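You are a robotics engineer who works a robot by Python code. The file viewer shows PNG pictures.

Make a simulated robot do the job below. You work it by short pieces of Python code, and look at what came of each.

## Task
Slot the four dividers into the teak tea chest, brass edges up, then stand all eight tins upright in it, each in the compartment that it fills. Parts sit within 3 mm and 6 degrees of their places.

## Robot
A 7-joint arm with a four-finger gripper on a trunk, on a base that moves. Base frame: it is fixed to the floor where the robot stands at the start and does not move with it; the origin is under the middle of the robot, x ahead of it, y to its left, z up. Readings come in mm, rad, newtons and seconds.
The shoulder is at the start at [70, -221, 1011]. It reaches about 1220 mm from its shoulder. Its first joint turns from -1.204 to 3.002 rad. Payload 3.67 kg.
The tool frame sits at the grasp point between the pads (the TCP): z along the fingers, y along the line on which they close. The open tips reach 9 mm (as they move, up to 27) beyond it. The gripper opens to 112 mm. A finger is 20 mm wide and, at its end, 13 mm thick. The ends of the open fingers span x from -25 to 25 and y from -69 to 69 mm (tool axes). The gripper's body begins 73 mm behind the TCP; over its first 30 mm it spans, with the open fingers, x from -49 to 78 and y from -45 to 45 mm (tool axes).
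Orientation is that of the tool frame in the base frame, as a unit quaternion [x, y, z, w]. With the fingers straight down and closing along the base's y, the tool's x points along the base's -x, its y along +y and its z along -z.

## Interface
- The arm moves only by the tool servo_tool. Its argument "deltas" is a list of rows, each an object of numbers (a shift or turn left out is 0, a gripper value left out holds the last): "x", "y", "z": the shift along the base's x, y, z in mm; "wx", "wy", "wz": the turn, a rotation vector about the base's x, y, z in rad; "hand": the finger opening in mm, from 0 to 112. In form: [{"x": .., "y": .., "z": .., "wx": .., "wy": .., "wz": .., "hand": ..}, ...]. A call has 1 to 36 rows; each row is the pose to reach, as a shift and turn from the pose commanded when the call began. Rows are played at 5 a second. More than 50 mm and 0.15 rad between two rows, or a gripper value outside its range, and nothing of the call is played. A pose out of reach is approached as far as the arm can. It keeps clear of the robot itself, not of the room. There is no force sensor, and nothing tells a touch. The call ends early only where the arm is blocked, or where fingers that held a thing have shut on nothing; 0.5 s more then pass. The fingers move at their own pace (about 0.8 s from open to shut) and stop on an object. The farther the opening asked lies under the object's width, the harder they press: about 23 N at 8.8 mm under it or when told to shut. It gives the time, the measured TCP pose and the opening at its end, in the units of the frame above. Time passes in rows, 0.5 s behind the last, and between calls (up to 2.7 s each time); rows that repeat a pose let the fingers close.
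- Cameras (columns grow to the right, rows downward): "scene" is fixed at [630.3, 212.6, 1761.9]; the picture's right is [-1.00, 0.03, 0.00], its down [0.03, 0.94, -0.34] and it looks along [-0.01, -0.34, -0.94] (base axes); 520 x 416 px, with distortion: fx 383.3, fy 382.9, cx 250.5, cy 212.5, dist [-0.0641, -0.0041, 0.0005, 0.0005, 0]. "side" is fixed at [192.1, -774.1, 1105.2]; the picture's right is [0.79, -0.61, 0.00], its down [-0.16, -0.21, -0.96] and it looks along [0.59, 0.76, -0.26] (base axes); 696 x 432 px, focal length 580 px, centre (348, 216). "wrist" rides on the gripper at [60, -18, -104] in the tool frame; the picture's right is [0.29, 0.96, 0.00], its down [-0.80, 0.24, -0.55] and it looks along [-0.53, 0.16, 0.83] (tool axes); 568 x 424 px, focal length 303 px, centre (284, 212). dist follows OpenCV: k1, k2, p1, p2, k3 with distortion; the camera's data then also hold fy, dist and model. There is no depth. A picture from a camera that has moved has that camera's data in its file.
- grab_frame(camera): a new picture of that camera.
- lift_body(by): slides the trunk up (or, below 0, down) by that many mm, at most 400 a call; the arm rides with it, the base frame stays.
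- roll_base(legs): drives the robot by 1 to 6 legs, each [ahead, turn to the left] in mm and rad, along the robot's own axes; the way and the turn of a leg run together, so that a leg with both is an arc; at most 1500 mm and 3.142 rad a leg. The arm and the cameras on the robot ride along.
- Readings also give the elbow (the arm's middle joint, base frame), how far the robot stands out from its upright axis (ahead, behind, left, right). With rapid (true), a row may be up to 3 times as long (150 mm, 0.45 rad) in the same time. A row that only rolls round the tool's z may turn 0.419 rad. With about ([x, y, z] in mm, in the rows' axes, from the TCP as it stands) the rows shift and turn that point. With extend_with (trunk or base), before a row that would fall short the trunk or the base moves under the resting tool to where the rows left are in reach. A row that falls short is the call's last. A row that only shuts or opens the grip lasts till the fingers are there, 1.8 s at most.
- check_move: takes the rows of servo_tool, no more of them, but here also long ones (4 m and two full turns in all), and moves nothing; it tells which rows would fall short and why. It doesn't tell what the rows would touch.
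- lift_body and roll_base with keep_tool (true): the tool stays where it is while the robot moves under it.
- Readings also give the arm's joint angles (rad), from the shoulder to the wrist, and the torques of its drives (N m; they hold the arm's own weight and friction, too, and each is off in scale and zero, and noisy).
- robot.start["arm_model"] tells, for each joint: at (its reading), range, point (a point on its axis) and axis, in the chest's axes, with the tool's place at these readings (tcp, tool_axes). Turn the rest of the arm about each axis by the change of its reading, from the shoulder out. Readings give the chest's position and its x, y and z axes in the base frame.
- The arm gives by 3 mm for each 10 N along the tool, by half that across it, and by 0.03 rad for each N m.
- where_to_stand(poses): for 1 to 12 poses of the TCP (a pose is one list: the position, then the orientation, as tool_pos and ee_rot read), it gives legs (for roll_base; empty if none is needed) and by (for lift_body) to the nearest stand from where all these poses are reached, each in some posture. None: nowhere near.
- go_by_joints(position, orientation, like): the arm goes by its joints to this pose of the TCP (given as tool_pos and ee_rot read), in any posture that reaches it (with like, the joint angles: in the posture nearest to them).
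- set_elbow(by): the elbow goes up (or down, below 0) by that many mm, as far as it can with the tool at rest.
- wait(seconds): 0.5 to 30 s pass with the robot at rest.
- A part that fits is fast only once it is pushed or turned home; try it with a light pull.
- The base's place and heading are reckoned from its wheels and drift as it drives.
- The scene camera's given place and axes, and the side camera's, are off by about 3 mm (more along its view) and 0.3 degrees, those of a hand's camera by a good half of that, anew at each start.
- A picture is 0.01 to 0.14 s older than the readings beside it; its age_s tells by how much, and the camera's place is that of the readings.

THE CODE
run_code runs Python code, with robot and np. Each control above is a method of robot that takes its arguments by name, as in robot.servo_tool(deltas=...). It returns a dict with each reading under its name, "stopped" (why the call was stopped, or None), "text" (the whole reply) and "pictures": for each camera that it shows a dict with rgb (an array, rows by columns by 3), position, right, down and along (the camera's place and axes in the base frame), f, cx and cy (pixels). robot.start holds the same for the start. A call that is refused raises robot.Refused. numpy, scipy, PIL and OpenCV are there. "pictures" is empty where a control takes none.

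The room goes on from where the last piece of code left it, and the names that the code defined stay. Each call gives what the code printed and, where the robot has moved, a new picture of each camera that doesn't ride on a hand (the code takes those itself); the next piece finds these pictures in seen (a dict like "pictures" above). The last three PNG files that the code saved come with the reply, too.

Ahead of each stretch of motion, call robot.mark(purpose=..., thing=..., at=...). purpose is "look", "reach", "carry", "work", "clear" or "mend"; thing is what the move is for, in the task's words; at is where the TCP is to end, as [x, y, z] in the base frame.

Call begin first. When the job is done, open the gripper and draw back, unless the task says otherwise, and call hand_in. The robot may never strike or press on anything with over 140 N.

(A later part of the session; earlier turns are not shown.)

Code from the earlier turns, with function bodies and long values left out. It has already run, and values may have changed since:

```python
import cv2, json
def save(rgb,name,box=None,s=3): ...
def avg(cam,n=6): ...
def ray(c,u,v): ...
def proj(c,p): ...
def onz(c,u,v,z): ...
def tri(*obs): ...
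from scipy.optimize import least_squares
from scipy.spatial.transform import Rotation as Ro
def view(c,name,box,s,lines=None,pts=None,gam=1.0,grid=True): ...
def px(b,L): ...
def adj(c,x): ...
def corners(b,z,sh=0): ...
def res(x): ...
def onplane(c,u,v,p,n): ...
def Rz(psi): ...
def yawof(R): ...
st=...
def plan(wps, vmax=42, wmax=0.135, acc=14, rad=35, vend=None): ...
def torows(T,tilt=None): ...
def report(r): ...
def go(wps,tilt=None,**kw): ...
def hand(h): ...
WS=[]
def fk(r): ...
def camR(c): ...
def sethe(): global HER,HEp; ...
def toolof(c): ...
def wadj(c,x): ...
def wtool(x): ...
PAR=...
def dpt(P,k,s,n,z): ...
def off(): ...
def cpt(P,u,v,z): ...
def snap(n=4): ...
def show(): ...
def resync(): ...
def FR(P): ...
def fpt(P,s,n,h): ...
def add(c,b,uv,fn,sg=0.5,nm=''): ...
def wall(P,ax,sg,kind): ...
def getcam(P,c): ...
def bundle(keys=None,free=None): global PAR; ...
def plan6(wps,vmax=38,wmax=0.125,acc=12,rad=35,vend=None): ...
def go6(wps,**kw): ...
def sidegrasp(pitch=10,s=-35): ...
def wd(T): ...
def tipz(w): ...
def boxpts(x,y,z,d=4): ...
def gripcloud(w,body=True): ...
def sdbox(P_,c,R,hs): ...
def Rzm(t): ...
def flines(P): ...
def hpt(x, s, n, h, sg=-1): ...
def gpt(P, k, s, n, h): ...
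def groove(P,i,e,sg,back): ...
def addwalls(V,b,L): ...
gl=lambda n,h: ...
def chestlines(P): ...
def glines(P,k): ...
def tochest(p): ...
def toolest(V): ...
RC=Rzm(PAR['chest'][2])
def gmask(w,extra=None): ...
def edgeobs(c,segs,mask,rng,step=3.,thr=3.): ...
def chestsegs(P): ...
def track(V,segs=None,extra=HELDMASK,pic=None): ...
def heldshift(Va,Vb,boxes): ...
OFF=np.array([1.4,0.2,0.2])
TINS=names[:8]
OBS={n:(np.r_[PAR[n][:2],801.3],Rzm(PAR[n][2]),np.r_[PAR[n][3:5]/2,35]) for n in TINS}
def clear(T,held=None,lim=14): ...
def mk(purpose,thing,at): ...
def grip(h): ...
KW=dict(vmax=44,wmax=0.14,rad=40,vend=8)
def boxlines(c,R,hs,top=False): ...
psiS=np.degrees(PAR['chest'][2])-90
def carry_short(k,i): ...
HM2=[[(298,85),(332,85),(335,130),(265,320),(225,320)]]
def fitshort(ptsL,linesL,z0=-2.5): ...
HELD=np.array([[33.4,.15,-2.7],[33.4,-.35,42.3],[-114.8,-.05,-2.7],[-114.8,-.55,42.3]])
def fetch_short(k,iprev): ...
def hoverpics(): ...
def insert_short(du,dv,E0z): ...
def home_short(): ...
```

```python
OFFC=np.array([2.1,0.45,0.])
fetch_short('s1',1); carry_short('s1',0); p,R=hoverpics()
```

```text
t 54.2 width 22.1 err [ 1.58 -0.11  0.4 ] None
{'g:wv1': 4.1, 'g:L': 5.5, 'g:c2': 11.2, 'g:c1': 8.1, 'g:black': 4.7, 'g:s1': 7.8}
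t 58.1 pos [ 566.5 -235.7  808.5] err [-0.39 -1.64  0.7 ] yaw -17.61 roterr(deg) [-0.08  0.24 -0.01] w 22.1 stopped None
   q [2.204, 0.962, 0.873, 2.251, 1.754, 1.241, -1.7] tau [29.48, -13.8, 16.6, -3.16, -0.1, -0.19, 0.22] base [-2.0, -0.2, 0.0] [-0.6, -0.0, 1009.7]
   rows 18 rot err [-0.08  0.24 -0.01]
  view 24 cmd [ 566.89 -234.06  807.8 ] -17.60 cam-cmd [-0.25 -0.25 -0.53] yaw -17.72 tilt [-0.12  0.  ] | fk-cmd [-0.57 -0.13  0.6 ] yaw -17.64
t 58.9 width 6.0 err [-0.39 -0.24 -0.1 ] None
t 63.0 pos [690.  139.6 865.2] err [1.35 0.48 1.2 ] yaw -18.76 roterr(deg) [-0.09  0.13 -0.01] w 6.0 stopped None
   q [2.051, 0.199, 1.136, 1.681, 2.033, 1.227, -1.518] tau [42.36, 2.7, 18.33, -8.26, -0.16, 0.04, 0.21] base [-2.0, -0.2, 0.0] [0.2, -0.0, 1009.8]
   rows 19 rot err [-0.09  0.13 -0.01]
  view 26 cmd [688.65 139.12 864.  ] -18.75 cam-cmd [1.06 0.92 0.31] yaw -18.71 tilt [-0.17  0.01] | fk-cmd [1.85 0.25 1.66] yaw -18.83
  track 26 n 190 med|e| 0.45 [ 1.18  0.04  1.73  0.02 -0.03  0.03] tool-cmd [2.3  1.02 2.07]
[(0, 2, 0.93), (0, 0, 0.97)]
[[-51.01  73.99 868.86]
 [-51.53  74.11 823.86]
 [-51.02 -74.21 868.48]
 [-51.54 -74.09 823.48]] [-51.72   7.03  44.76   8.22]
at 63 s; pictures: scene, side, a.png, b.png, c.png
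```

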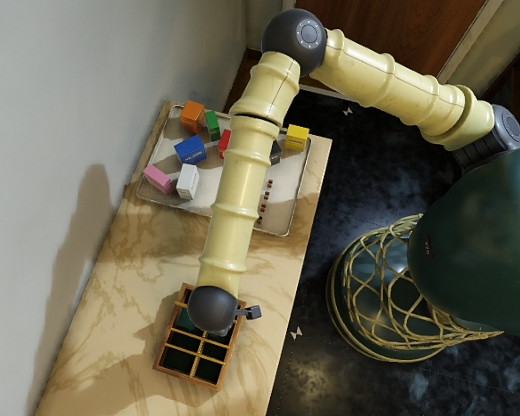

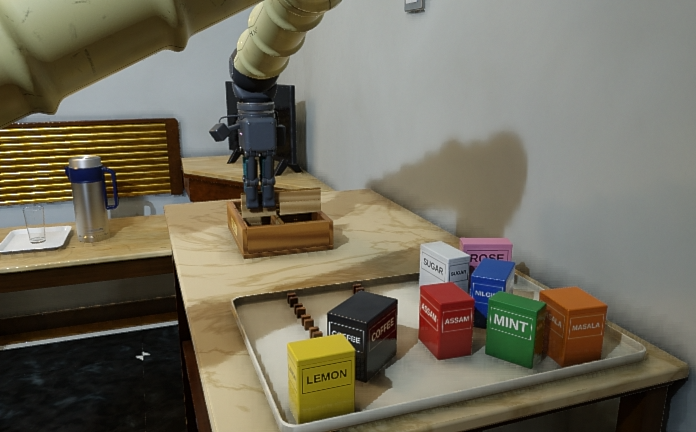

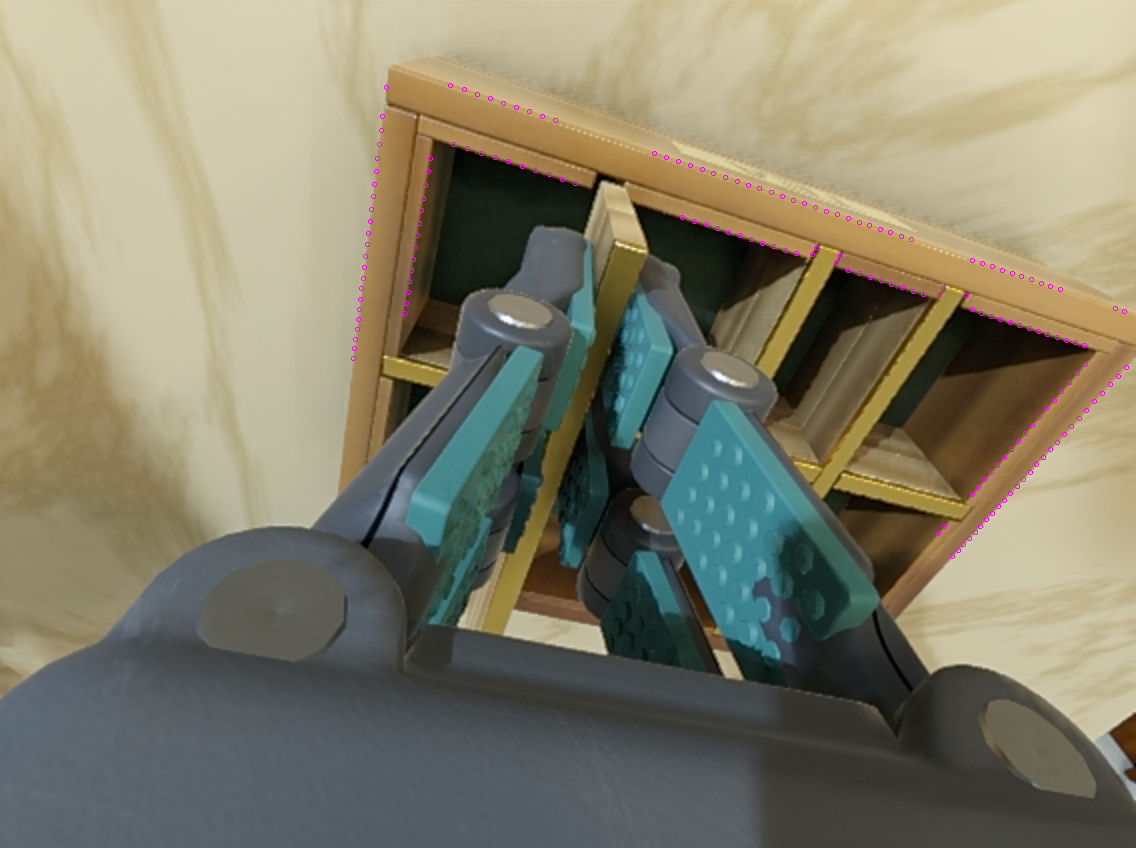

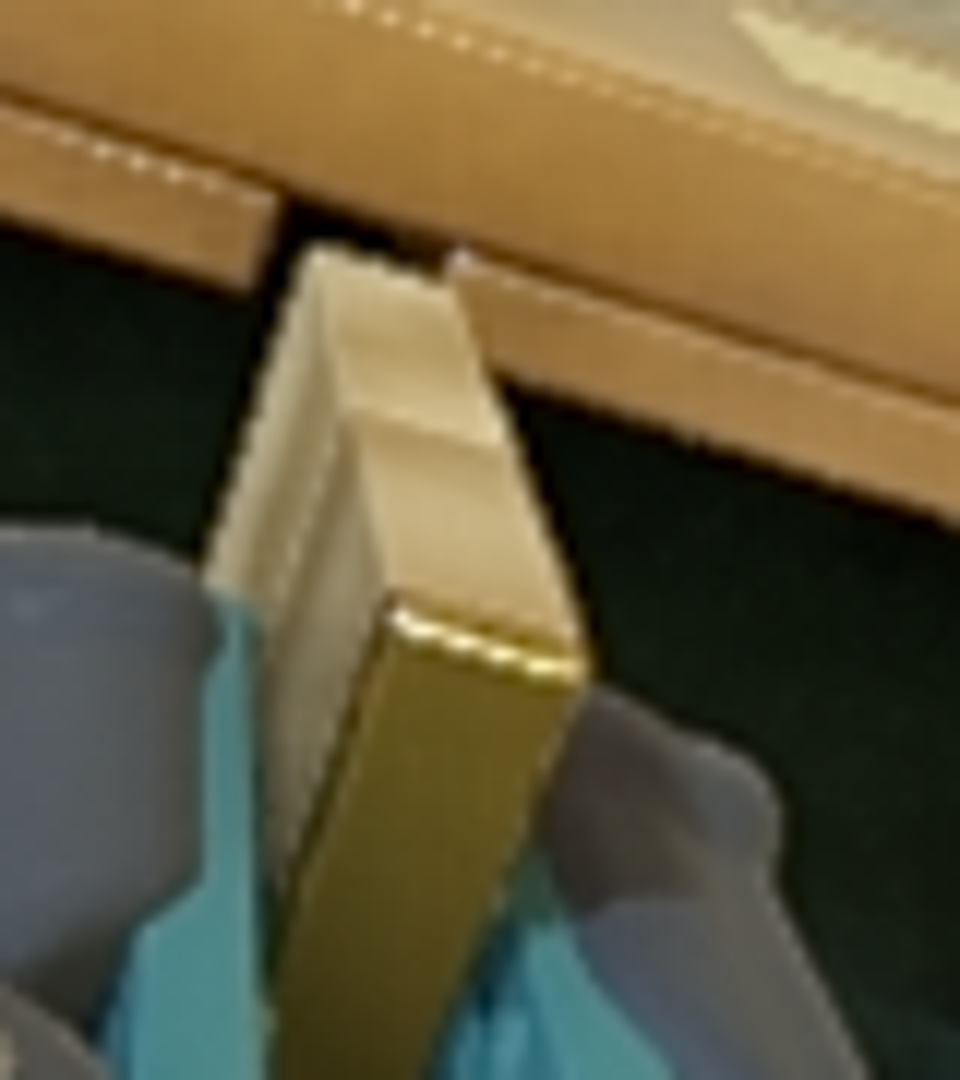

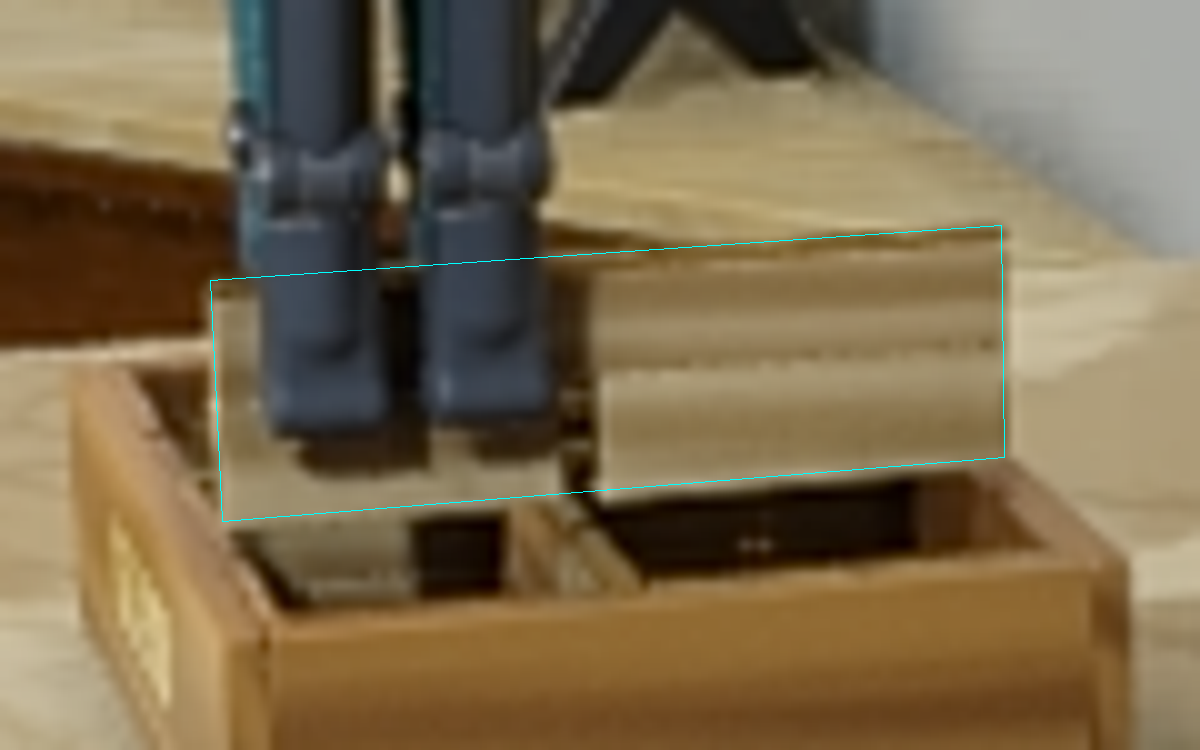

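```python
V0=len(WS)-1; z0=p[2]
go6([(st['p']+RC@[-.35,.6,-3],None,None),(st['p']+RC@[-.35,.6,-10.5],None,None)],acc=4,rad=2)
snap(); p,R=track(len(WS)-1,extra=HM2); print(tochest(p+R.apply(HELD)))
hs=heldshift(V0,len(WS)-1,[(306,114,320,130)]); print(hs,z0-p[2])
if z0-p[2]>9.3 and max(abs(a)+abs(b) for a,b,c in hs)<=1: home_short()
else: view(WS[-1],'a.png',(0,0,568,424),2,gam=.7)
```

```text
t 64.2 pos [689.2 138.8 854.5] err [ 1.23 -0.18  1.  ] yaw -18.87 roterr(deg) [-0.09  0.13 -0.12] w 6.0 stopped None
   q [2.04, 0.197, 1.129, 1.688, 2.021, 1.213, -1.511] tau [43.19, 2.61, 18.26, -8.21, -0.1, 0.02, 0.19] base [-2.0, -0.2, 0.0] [0.3, 0.1, 1009.8]
   rows 4 rot err [-0.09  0.13 -0.12]
  track 27 n 179 med|e| 0.51 [ 1.49 -0.07  0.61  0.02 -0.05 -0.03] tool-cmd [2.35 0.28 0.59]
[[-52.    74.3  856.85]
 [-52.54  74.37 811.85]
 [-52.21 -73.9  856.6 ]
 [-52.75 -73.83 811.6 ]]
[(0, 0, 1.0)] 11.978230098289828
t 66.0 pos [689.2 138.8 814.9] err [ 1.23 -0.18  0.6 ] yaw -18.76 roterr(deg) [-0.09  0.13 -0.01] w 6.0 stopped None
   q [2.009, 0.183, 1.093, 1.693, 1.988, 1.164, -1.497] tau [42.08, 2.0, 18.12, -6.84, 0.01, -0.16, 0.18] base [-2.0, -0.2, 0.0] [0.0, 0.8, 1010.5]
   rows 7 rot err [-0.09  0.13 -0.01]
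  track 28 n 118 med|e| 0.54 [-0.12  0.34  1.18  0.03 -0.03 -0.38] tool-cmd [1.91 0.5  2.12]
[[-51.75  74.79 819.13]
 [-52.34  74.81 774.13]
 [-52.76 -73.41 819.07]
 [-53.35 -73.38 774.07]] [(8, -7, 0.61)]
at 66 s; pictures: scene, side, a.png, b.png
```

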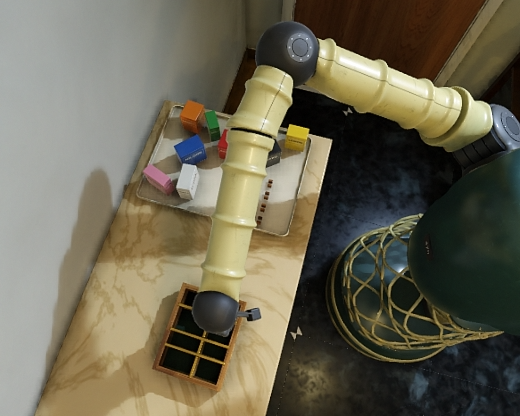

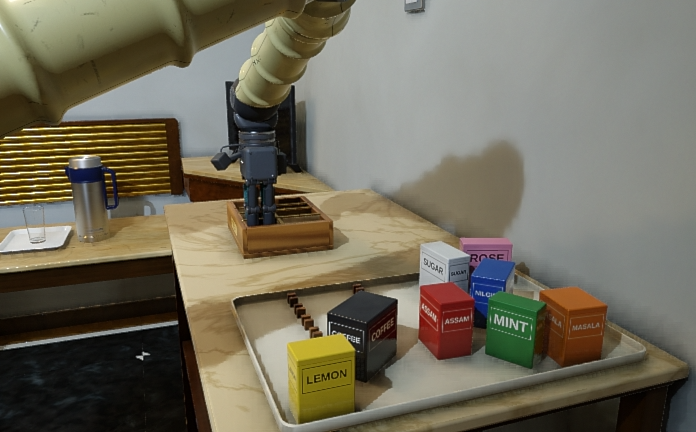

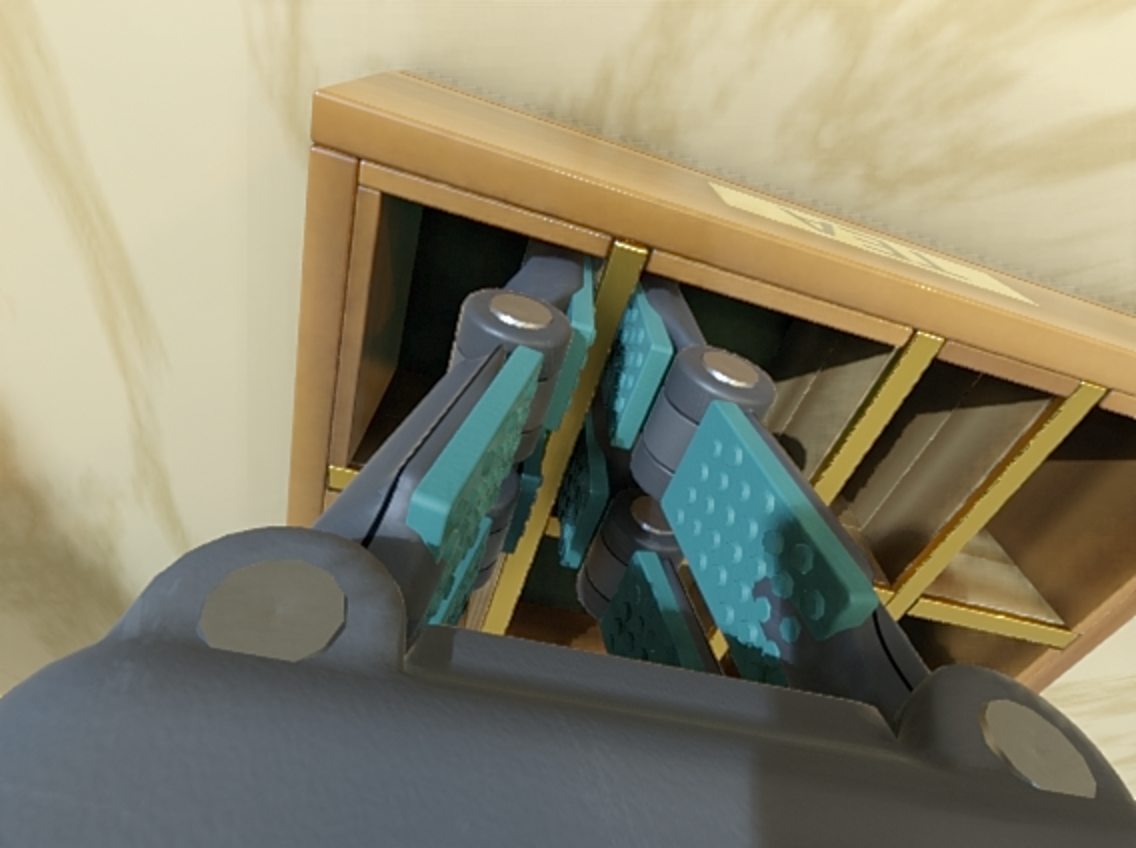

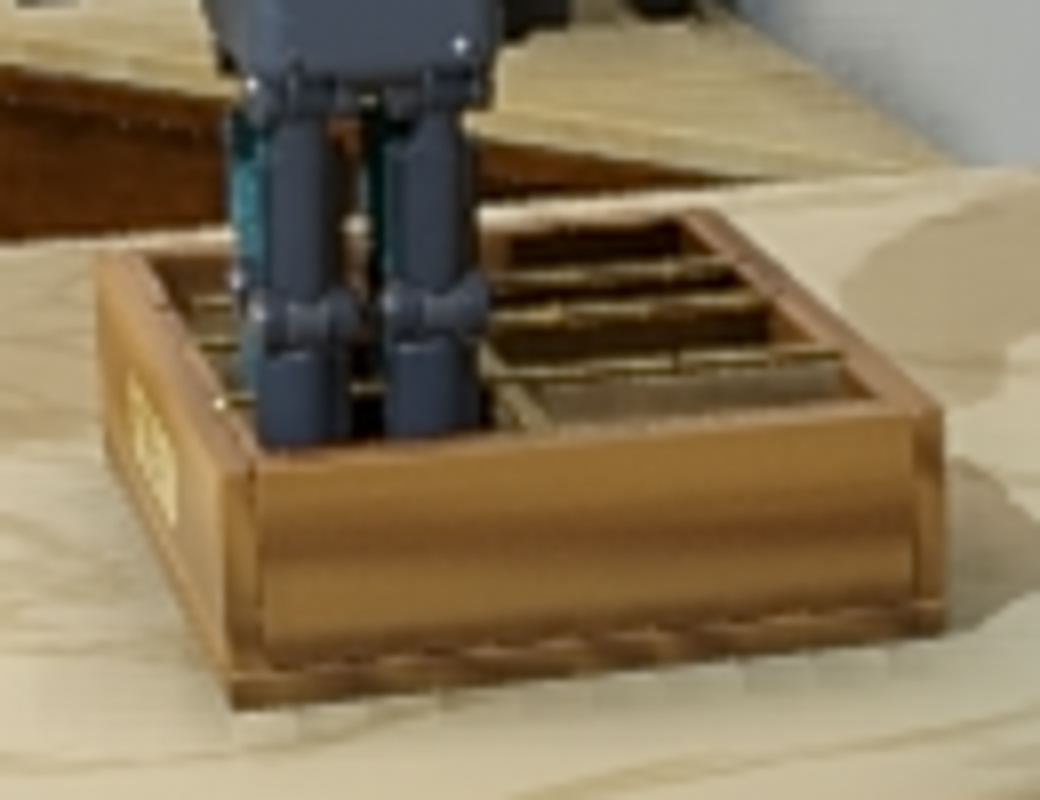

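```python
import itertools, functools
gu=PAR['gu'];Ui,Vi=PAR['ci'][:2]
ue=[-Ui-2.5,*gu[:3],Ui+2.5]; UC=[(a+b)/2 for a,b in zip(ue[:-1],ue[1:])]; VC=[(-Vi-2.5+gu[3])/2,(Vi+2.5+gu[3])/2]
print(UC,VC,np.diff(ue)-5)
CELL=dict(white=(0,0),yellow=(0,1),black=(1,0),orange=(1,1),pink=(2,0),green=(2,1),blue=(3,0),red=(3,1))
DIM={n:([72.9,57.1][CELL[n][1]],[36.1,49.9,29.1,42.7][CELL[n][0]]) for n in TINS}
def placed(n): return (cpt(PAR,UC[CELL[n][0]],VC[CELL[n][1]],807.5),RC,np.array([DIM[n][1]/2,DIM[n][0]/2,35]))
PK={};PL={}
for n in TINS:
    for m in 'wl':
        wd_=DIM[n][m=='w']; psi=np.degrees(PAR[n][2])-(90 if m=='l' else 0)
        for dx in(-6,0,6):
            Pc=np.r_[PAR[n][:2],836.3-19+tipz(wd_)]+Rz(psi).apply(gripcloud(wd_+11,False)+[dx,0,0])
            PK[n,m,dx]={k:sdbox(Pc,*OBS[k]) for k in TINS if k!=n}
        Pc=np.r_[placed(n)[0][:2],842.5-19+tipz(wd_)]+Rz(psiS-(90 if m=='l' else 0)).apply(gripcloud(wd_+8,False))
        PL[n,m]={k:sdbox(Pc,*placed(k)) for k in TINS if k!=n}
        print(n,m,'%.0f'%psi,[{k:round(float(v),1) for k,v in PK[n,m,dx].items() if v<9} for dx in(-6,0,6)],'| chest',{k:round(float(v),1) for k,v in PL[n,m].items() if v<6})
```

```text
[np.float64(-73.93664749561441), np.float64(-22.344257524379103), np.float64(25.89444384611063), np.float64(70.45329735290191)] [np.float64(-32.3766738648974), np.float64(40.597356482300384)] [39.43 53.76 32.72 46.4 ]
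orange w 67 [{'green': -3.7}, {'green': -4.2}, {'green': -2.0}] | chest {'green': -8.3, 'yellow': -8.4}
orange l -23 [{}, {}, {}] | chest {'black': -9.0}
green w 105 [{'orange': 3.5, 'red': 8.7}, {'orange': -0.1}, {'orange': -3.8}] | chest {'orange': -8.3, 'red': -8.3}
green l 15 [{'orange': -12.0, 'red': 2.1}, {'orange': -7.3, 'red': -2.8}, {'orange': -2.5, 'red': -5.0}] | chest {'orange': 4.0, 'blue': -1.8, 'red': 4.0, 'pink': -9.0, 'black': -1.7}
blue w 28 [{'white': 5.1}, {}, {}] | chest {'pink': -8.3}
blue l -62 [{}, {}, {}] | chest {'green': 5.0, 'red': -9.0}
red w 70 [{'green': 8.2}, {'green': 3.3}, {'green': -1.4}] | chest {'green': -8.3}
red l -20 [{'green': 7.6}, {}, {}] | chest {'blue': -9.0, 'pink': 5.0}
pink w 143 [{}, {}, {}] | chest {'blue': -8.3, 'black': -8.3}
pink l 53 [{'white': 4.4}, {'white': 1.9}, {'white': -0.6}] | chest {'orange': -1.7, 'green': -9.0, 'blue': 4.0, 'red': -1.8, 'black': 4.0}
white w 77 [{'pink': 4.4}, {'pink': 4.5}, {'pink': 4.6}] | chest {'black': -8.4}
white l -13 [{'blue': -0.9}, {'blue': 1.1}, {'blue': 5.0}] | chest {'orange': 1.6, 'yellow': -9.0, 'black': 4.3}
yellow w 163 [{}, {}, {}] | chest {'orange': -8.4}
yellow l 73 [{}, {}, {}] | chest {'orange': 4.3, 'white': -9.0, 'black': 1.6}
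black w 21 [{}, {}, {}] | chest {'pink': -8.3, 'white': -8.4}
black l -69 [{}, {}, {}] | chest {'orange': -9.0}
at 66 s; pictures: none, as the robot has not moved
```

```python
LAB=dict(pink='Rose tin',blue='Nilgiri tin',red='Assam tin',white='Sugar tin',yellow='Lemon tin',black='Coffee tin',orange='Masala tin',green='Mint tin')
OBS['c0']=(cpt(PAR,PAR['gu'][0],0,795),RC,np.array([2.7,74,22.5]))
OFF=np.array([0.9,-0.2,0.4]); cur={}
def tinsegs(x):
    hx,hy=cur['hx'],cur['hy']; Rr=Ro.from_rotvec(x[3:6]); f=lambda a,b,h:x[:3]+Rr.apply([a*(hx-.4*h),b*(hy-.4*h),70*h])
    return [(f(1,-1,0),f(1,1,0),'e'),(f(-1,-1,0),f(-1,1,0),'e'),(f(1,-1,0),f(-1,-1,0),'e'),(f(1,1,0),f(-1,1,0),'e'),(f(1,-1,1),f(1,1,1),'e'),(f(1,-1,0),f(1,-1,1),'e'),(f(1,1,0),f(1,1,1),'e')]
def fittin(V,x0,rngs=(7,4,2)):
    c=wtool(PAR['W']); c['rgb']=WS[V]['rgb']; m=cv2.erode(gmask(WS[V]['r']['width']),np.ones((3,3),np.uint8)); x=np.array(x0,float)
    for rng in rngs:
        Pn,Q,N,K=edgeobs(c,tinsegs(x),m,rng,step=2.); Pl=Ro.from_rotvec(x[3:6]).inv().apply(Pn-x[:3])
        f=lambda x:np.r_[((proj(c,x[:3]+Ro.from_rotvec(x[3:6]).apply(Pl))-Q)*N).sum(1)/0.8,(x-x0)/[2,2,.4,.005,.01,.02]]
        x=least_squares(f,x,loss='soft_l1',x_scale=[1,1,1,.01,.01,.01]).x
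    e=f(x)[:-6]*.8; print('  tin in tool',x*[1,1,1,57.3,57.3,57.3],'n',np.bincount(K,minlength=7),'med %.2f'%np.median(np.abs(e)))
    return x
def tinview(V,x,name,extra=[]):
    p,R=toolest(V); view(getcam(PAR,V),name,(0,0,568,424),2,gam=.75,lines=[(p+R.apply(a),p+R.apply(b)) for a,b,_ in tinsegs(x)]+extra)
def reach_tin(n,m,psi,dx=0,depth=19,extra=12,zup=905):
    L_,W_=DIM[n]; wd_=W_ if m=='w' else L_
    R=Rz(psi); zt=tipz(wd_)-depth
    g=np.r_[PAR[n][:2],836.3+zt]+R.apply([dx,0,0])-OFF
    wps=[(np.r_[st['p'][:2],zup],None,None),(np.r_[g[:2],zup],R,wd_+extra),(g,None,None)]
    kw=dict(vmax=44,wmax=0.14,rad=32,vend=8); T,rows=plan6(wps,**kw)
    cl=clear(T,lim=9); print(cl); 
    ck=robot.check_move(deltas=rows)['text']; assert 'every row' in ck,ck
    assert min(cl.values())>cur.get('tol',2.)
    cur.clear(); cur.update(n=n,m=m,hx=(L_ if m=='w' else W_)/2,hy=wd_/2,depth=depth)
    mk('reach',LAB[n],g); go6(wps,**kw); snap(); show()
    cur['x']=fittin(len(WS)-1,np.array([-dx,0,zt,0,0,0])); tinview(len(WS)-1,cur['x'],'a.png')
mk('clear','short divider',np.r_[st['p'][:2],890]); grip(22)
reach_tin('pink','w',np.degrees(PAR['pink'][2])-180)
```

```text
t 66.5 width 22.1 err [ 1.33 -0.18  0.2 ] None
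{'g:wv1': 3.4, 'g:L': 6.2, 'g:c0': 6.9, 'g:pink': 5.7}
t 70.4 pos [ 867.3 -238.6  841.7] err [ 1.25 -0.36 -0.2 ] yaw -37.30 roterr(deg) [0.   0.   0.01] w 40.8 stopped None
   q [1.997, 0.625, 0.983, 1.445, 1.962, 1.307, -1.824] tau [45.76, -7.16, 19.34, -6.97, -0.08, -0.09, 0.09] base [-2.0, -0.2, 0.0] [0.7, -1.4, 1011.1]
   rows 17 rot err [0.   0.   0.01]
  view 29 cmd [ 866.05 -238.24  841.9 ] -37.31 cam-cmd [ 1.53 -1.34 -1.79] yaw -37.21 tilt [ 0.1  -0.02] | fk-cmd [ 2.29 -2.3   0.09] yaw -37.35
  tin in tool [ 0.49 -1.16  3.83 -1.11  1.32 -1.7 ] n [11  8 12  8 14 35 27] med 0.39
at 70 s; pictures: scene, side, a.png
```

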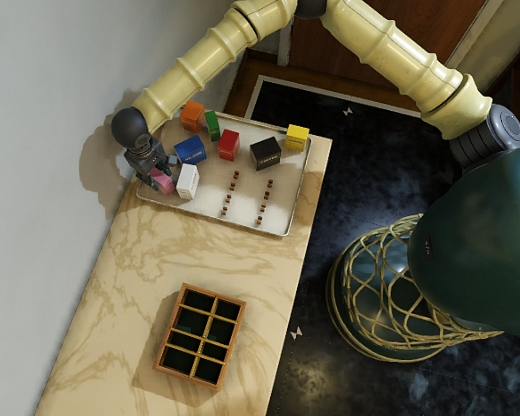

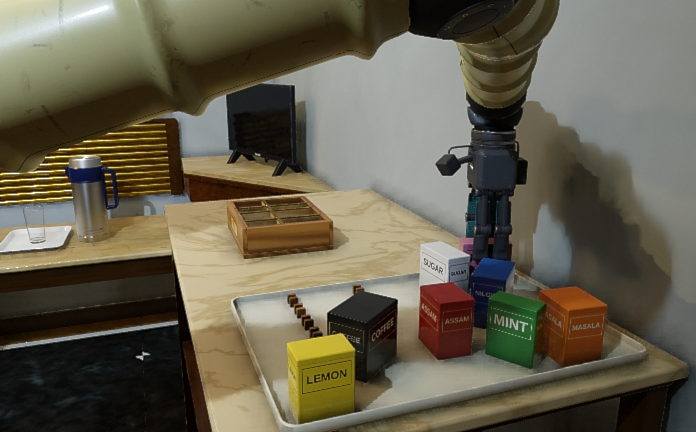

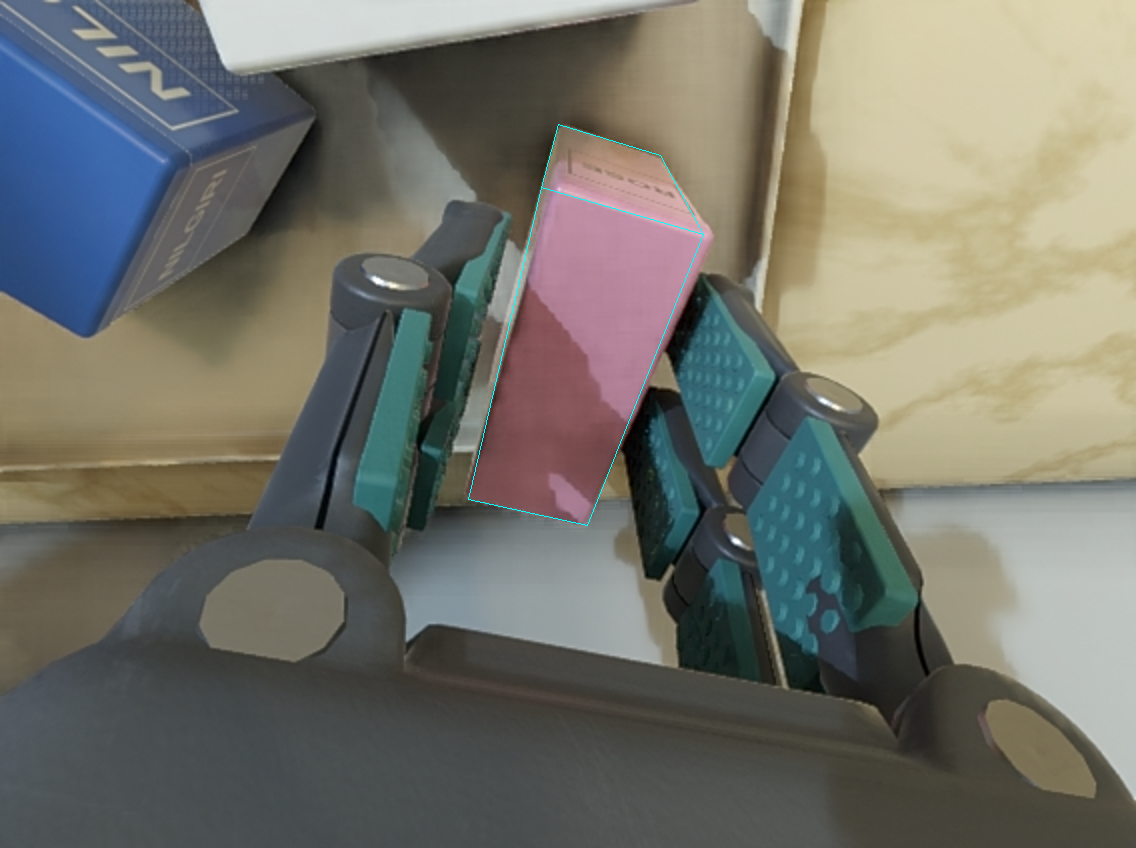

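```python
def fittin(V,x0,rngs=(7,4,3),free=(0,1,5)):
    c=wtool(PAR['W']); c['rgb']=WS[V]['rgb']; m=cv2.erode(gmask(WS[V]['r']['width']),np.ones((3,3),np.uint8)); x=np.array(x0,float); free=list(free)
    for rng in rngs:
        Pn,Q,N,K=edgeobs(c,tinsegs(x),m,rng,step=2.); Pl=Ro.from_rotvec(x[3:6]).inv().apply(Pn-x[:3]); wg=np.array([.2,1,.5,.5,1,.4,.4])[K]
        def f(y):
            z=x.copy(); z[free]=y
            return np.r_[((proj(c,z[:3]+Ro.from_rotvec(z[3:6]).apply(Pl))-Q)*N).sum(1)*wg/0.8,(z-x0)/[2,2,.4,.005,.01,.02]]
        x[free]=least_squares(f,x[free],loss='soft_l1',x_scale=np.array([1,1,1,.01,.01,.01])[free]).x
    e=f(x[free])[:-6]*.8/wg; print('  tin in tool',x*[1,1,1,57.3,57.3,57.3],'n',np.bincount(K,minlength=7),'e',np.array([np.median(e[K==k]) if (K==k).any() else 0 for k in range(7)]))
    return x
OFFC=np.array([2.1,0.45,0.9])
def carry_tin():
    n=cur['n']; r=grip(0); assert abs(r['width']-2*cur['hy'])<3.5
    snap(); x0=cur['x']*[1,0,1,0,0,0]; cur['x']=fittin(len(WS)-1,x0,(4,3)); cur['VG']=len(WS)-1
    OBS.pop(n,None); R=Rz(psiS-(90 if cur['m']=='l' else 0)); xb=np.array([cur['x'][0],0,cur['x'][2]+70])
    g=np.r_[placed(n)[0][:2],823.5]-R.apply(xb)-OFFC; zup=880+xb[2]
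    wps=[(np.r_[st['p'][:2],zup-5],None,None),(np.r_[g[:2],zup],R,None),(g,None,None)]
    kw=dict(vmax=38,wmax=0.125,acc=11,rad=34,vend=7); T,rows=plan6(wps,**kw)
    held=boxpts((xb[0]-cur['hx'],xb[0]+cur['hx']),(-cur['hy'],cur['hy']),(xb[2]-70,xb[2]),6)
    cl=clear(T,held,lim=9); print(cl); ck=robot.check_move(deltas=rows)['text']; assert 'every row' in ck,ck
    assert min(cl.values(),default=9)>2
    mk('carry',LAB[n],g-[0,0,50]); go6(wps,**kw); snap(); show(); V=len(WS)-1
    x=fittin(V,cur['x'],(4,3)); hover_report(V,x)
def tinmask(V,x):
    wt=wtool(PAR['W']); L=[cv2.convexHull(np.round(proj(wt,np.array(sum([[a,b] for a,b,_ in tinsegs(x)],[])))).astype(np.int32))[:,0]]
    PAR['v%d'%V]=np.zeros(6); c=getcam(PAR,V)
    for k in DONE:
        L.append(cv2.convexHull(np.round(proj(c,np.array([a for a,b in boxlines(*placed(k))]))).astype(np.int32))[:,0])
    return L
def gridsegs():
    z=817.5;S_=[]
    for e in(-2.6,2.6):
        for i in range(3):
            S_+=[(cpt(PAR,gu[i]+e,-67,z),cpt(PAR,gu[i]+e,2,z),'e'),(cpt(PAR,gu[i]+e,14,z),cpt(PAR,gu[i]+e,67,z),'e')]
        for a,b in zip(ue[:-1],ue[1:]): S_.append((cpt(PAR,a+6,gu[3]+e,z),cpt(PAR,b-6,gu[3]+e,z),'e'))
    return S_
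DONE=[]
def hover_report(V,x):
    n=cur['n']; p,R=track(V,segs=chestsegs(PAR)+gridsegs(),extra=tinmask(V,x))
    b=tochest(p+R.apply(x[:3]+[0,0,70]))-[UC[CELL[n][0]],VC[CELL[n][1]],0]; cur['b']=b
    print('  bottom centre off cell',b,'yaw off %.2f'%((yawof(R)-np.degrees(x[5])-psiS+45)%90-45))
    tinview(V,x,'a.png',[(a,b_) for a,b_,_ in gridsegs()]+chestlines(PAR)[4:8])
    d=adj(avg('side'),PAR['D']); view(d,'b.png',(215,150,345,265),8,gam=.8)
carry_tin()
```

```text
t 71.0 width 29.9 err [0.75 0.14 0.2 ] None
  tin in tool [ 0.99 -0.97  3.83 -0.    0.   -0.61] n [14  7  0  6 14 27 35] e [-2.   -0.11  0.    0.4  -0.    0.49 -0.35]
{'held:wv-1': 6.3, 'held:L': 5.5, 'held:c2': 6.1, 'held:c1': 5.5}
t 75.5 pos [783.2 189.1 896.2] err [-0.44  0.26 -0.23] yaw -18.76 roterr(deg) [-0.09  0.13 -0.01] w 29.9 stopped None
   q [2.002, 0.061, 1.154, 1.335, 2.096, 1.333, -1.696] tau [47.02, 5.34, 17.48, -9.23, 0.07, 0.01, -0.02] base [-2.0, -0.2, 0.0] [0.7, -1.0, 1010.6]
   rows 20 rot err [-0.09  0.13 -0.01]
  view 31 cmd [783.64 188.84 896.43] -18.75 cam-cmd [ 0.24  0.33 -0.58] yaw -18.71 tilt [-0.14 -0.19] | fk-cmd [ 0.81 -0.31  0.76] yaw -18.82
  tin in tool [ 1.18 -0.99  3.83 -0.    0.   -1.08] n [ 8  7  2  4 14 35 35] e [ 0.15 -0.55 -2.05  0.35  0.04 -0.02 -0.3 ]
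  track 31 n 285 med|e| 0.29 [ 0.29  0.19  0.68  0.08  0.03 -0.12] tool-cmd [0.48 0.54 0.07]
  bottom centre off cell [ -1.62   1.91 822.67] yaw off 1.01
at 75 s; pictures: scene, side, a.png, b.png
```

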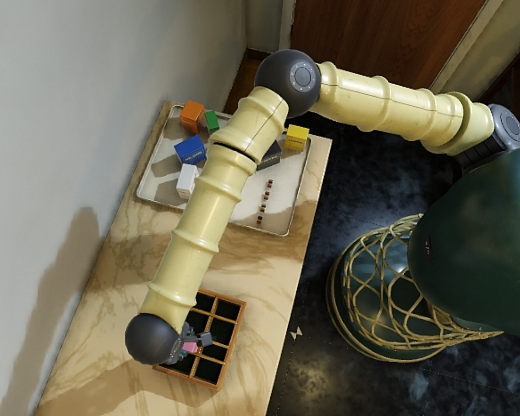

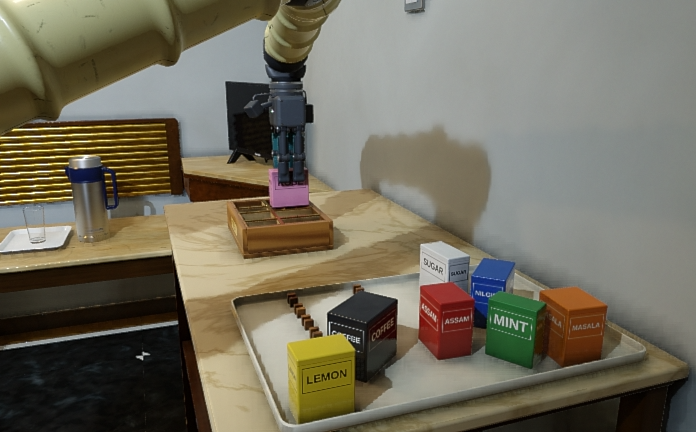

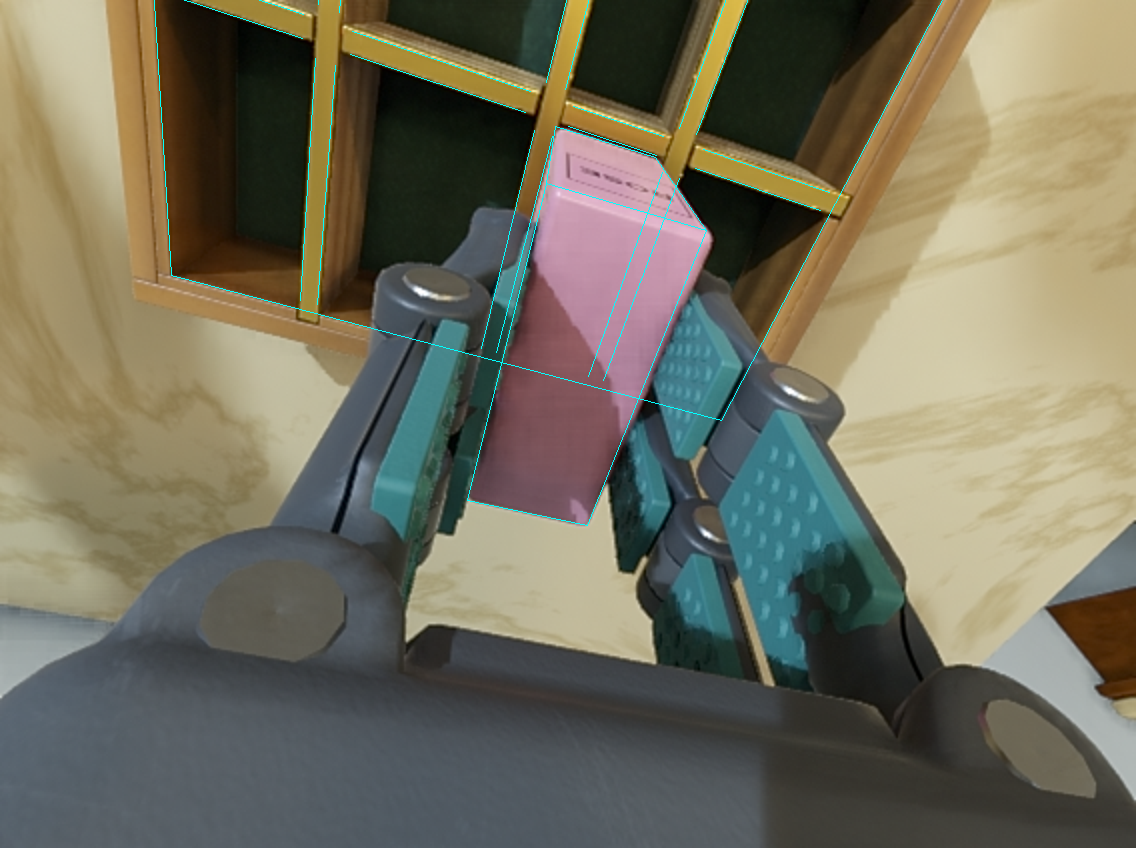

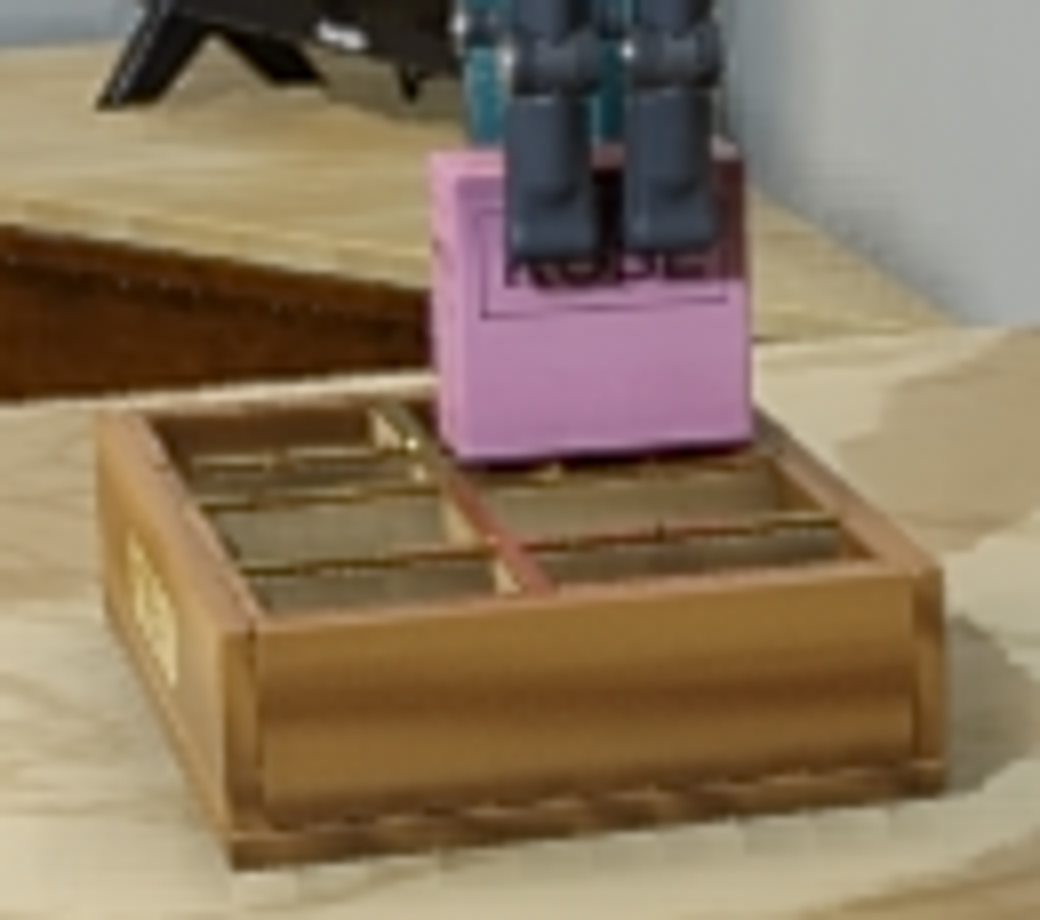

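```python
V=len(WS)-1; c=getcam(PAR,V); p,R=toolest(V)
for z0 in(3.8,5,6):
    x=fittin(V,np.array([1,-.5,z0,0,0,0]),(4,3),(0,1)); print(tochest(p+R.apply(x[:3]+[0,0,70]))-[UC[2],VC[0],0])
x=fittin(V,np.array([1,-.5,5.5,0,0,0]),(4,3),(0,1,2,3)); print(tochest(p+R.apply(x[:3]+Ro.from_rotvec(x[3:]).apply([0,0,70])))-[UC[2],VC[0],0])
view(c,'a.png',(255,35,365,135),10,gam=.9,lines=[(cpt(PAR,UC[2]-14.2,VC[0]+36,821.5),cpt(PAR,UC[2]+14.2,VC[0]+36,821.5))])
```

```text
tin in tool [ 1.21 -1.37  3.8   0.    0.    0.  ] n [12  7  0  4 14 32 35] e [-0.45 -0.38  0.    2.31  0.07  0.57 -0.4 ]
[ -2.     1.94 822.71]
  tin in tool [ 1.01 -1.19  5.    0.    0.    0.  ] n [ 6  7  0  4 14 30 35] e [-0.49 -1.73  0.    2.74  0.17  0.76 -0.52]
[ -1.82   1.74 821.51]
  tin in tool [ 0.99 -1.26  6.    0.    0.    0.  ] n [ 1  3  0  2 14 31 35] e [ 2.35 -3.2   0.    3.52 -0.05  0.64 -0.62]
[ -1.89   1.72 820.51]
  tin in tool [ 1.3  -1.5   3.48 -0.14  0.    0.  ] n [ 9  7  0  4 14 32 35] e [-0.45 -0.03  0.    2.35 -0.02  0.49 -0.26]
[ -1.96   2.03 823.03]
at 75 s; pictures: a.png
```

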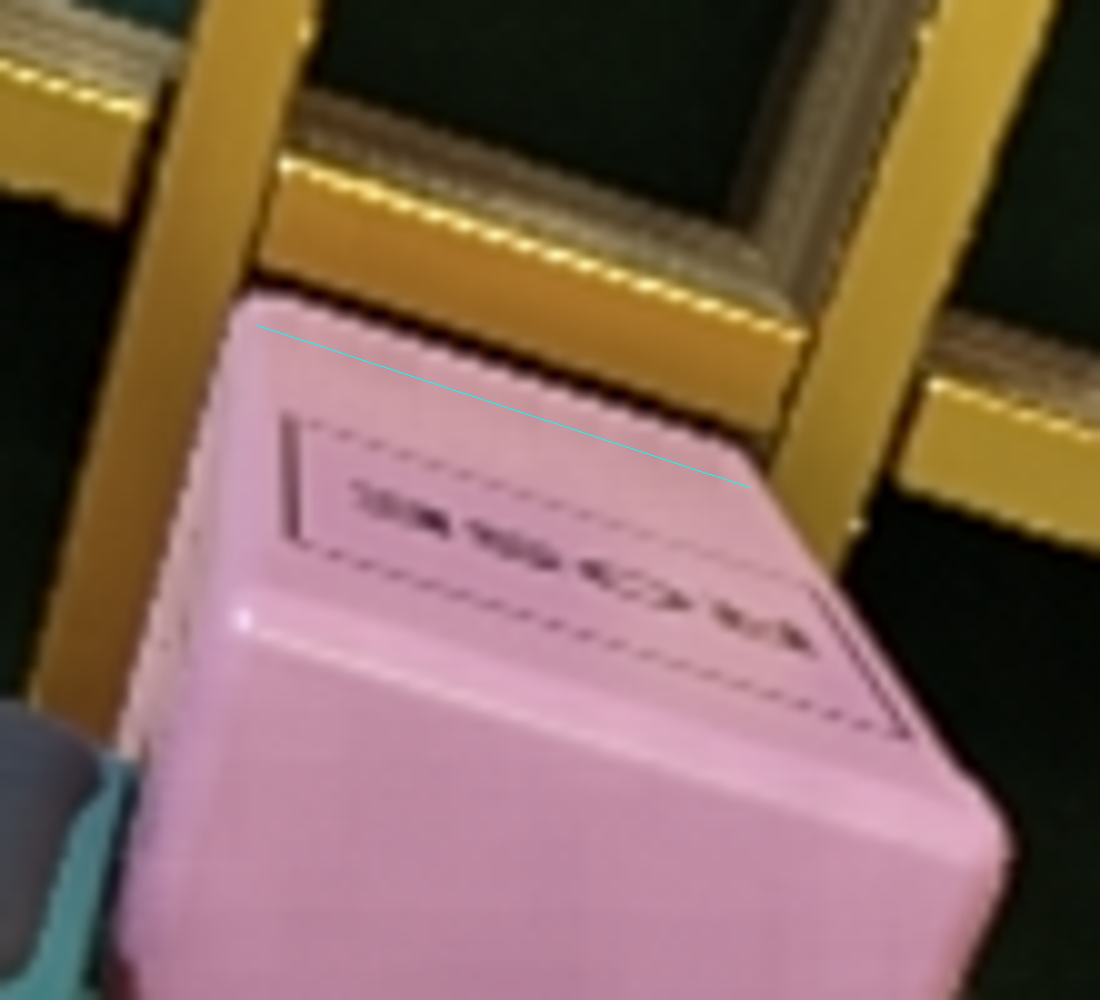

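```python
def set_tin(du,dv,dyaw=0,zb=772.6):
    n=cur['n']; b=cur['b']; Rn=Ro.from_rotvec([0,0,np.radians(dyaw)])*st['R']; p0=st['p']+RC@[du,dv,0]
    go6([(p0+[0,0,-1.5],Rn,None),(p0+[0,0,812.5-b[2]],None,None)],acc=3.5,rad=1.5)
    snap(); V=len(WS)-1; x=fittin(V,cur['x'],(4,3)); hover_report(V,x)
    assert cur['b'][2]<814.3 and abs(x[0]-cur['x'][0])<1
    go6([(st['p']+[0,0,zb-cur['b'][2]],None,None)],acc=6,vmax=13,vend=3)
    snap(); V=len(WS)-1; x=fittin(V,cur['x'],(4,3),(2,)); hover_report(V,x)
set_tin(1.5,-1.7,-0.5)
```

```text
t 76.7 pos [787.1 189.8 885.4] err [ 1.37  0.08 -0.86] yaw -19.34 roterr(deg) [-0.19  0.26 -0.09] w 29.9 stopped None
   q [1.99, 0.058, 1.147, 1.33, 2.089, 1.325, -1.689] tau [46.63, 4.7, 18.16, -9.48, -0.32, -0.01, 0.12] base [-2.0, -0.2, 0.0] [0.7, -1.0, 1010.6]
   rows 4 rot err [-0.19  0.26 -0.09]
  tin in tool [ 1.25 -1.11  3.83 -0.    0.   -1.29] n [ 9  7  2  4 13 35 35] e [ 0.04 -0.7  -1.56  0.41  0.12  0.18 -0.34]
  track 32 n 279 med|e| 0.33 [0.13 0.4  1.35 0.06 0.01 0.04] tool-cmd [0.9  0.1  0.25]
  bottom centre off cell [ -0.31  -0.11 812.68] yaw off 0.74
t 78.3 pos [786.4 190.9 846.8] err [0.67 1.18 0.63] yaw -19.34 roterr(deg) [-0.21  0.15 -0.09] w 29.9 stopped None
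   q [1.953, 0.052, 1.127, 1.342, 2.059, 1.285, -1.676] tau [47.51, 4.73, 17.23, -8.33, -0.31, -0.29, 0.19] base [-2.0, -0.2, 0.0] [0.7, -1.1, 1010.6]
   rows 7 rot err [-0.21  0.15 -0.09]
  tin in tool [ 0.99 -0.97  3.72 -0.    0.   -0.61] n [14  7  2  4  0 24 27] e [ 0.3   0.01 -2.89  0.83  0.    2.04 -0.15]
  track 33 n 236 med|e| 0.56 [-0.21 -1.25  1.26  0.5  -0.04  0.06] tool-cmd [1.05 0.12 1.84]
  bottom centre off cell [  0.29  -0.51 774.3 ] yaw off 0.19
at 78 s; pictures: scene, side, a.png, b.png
```

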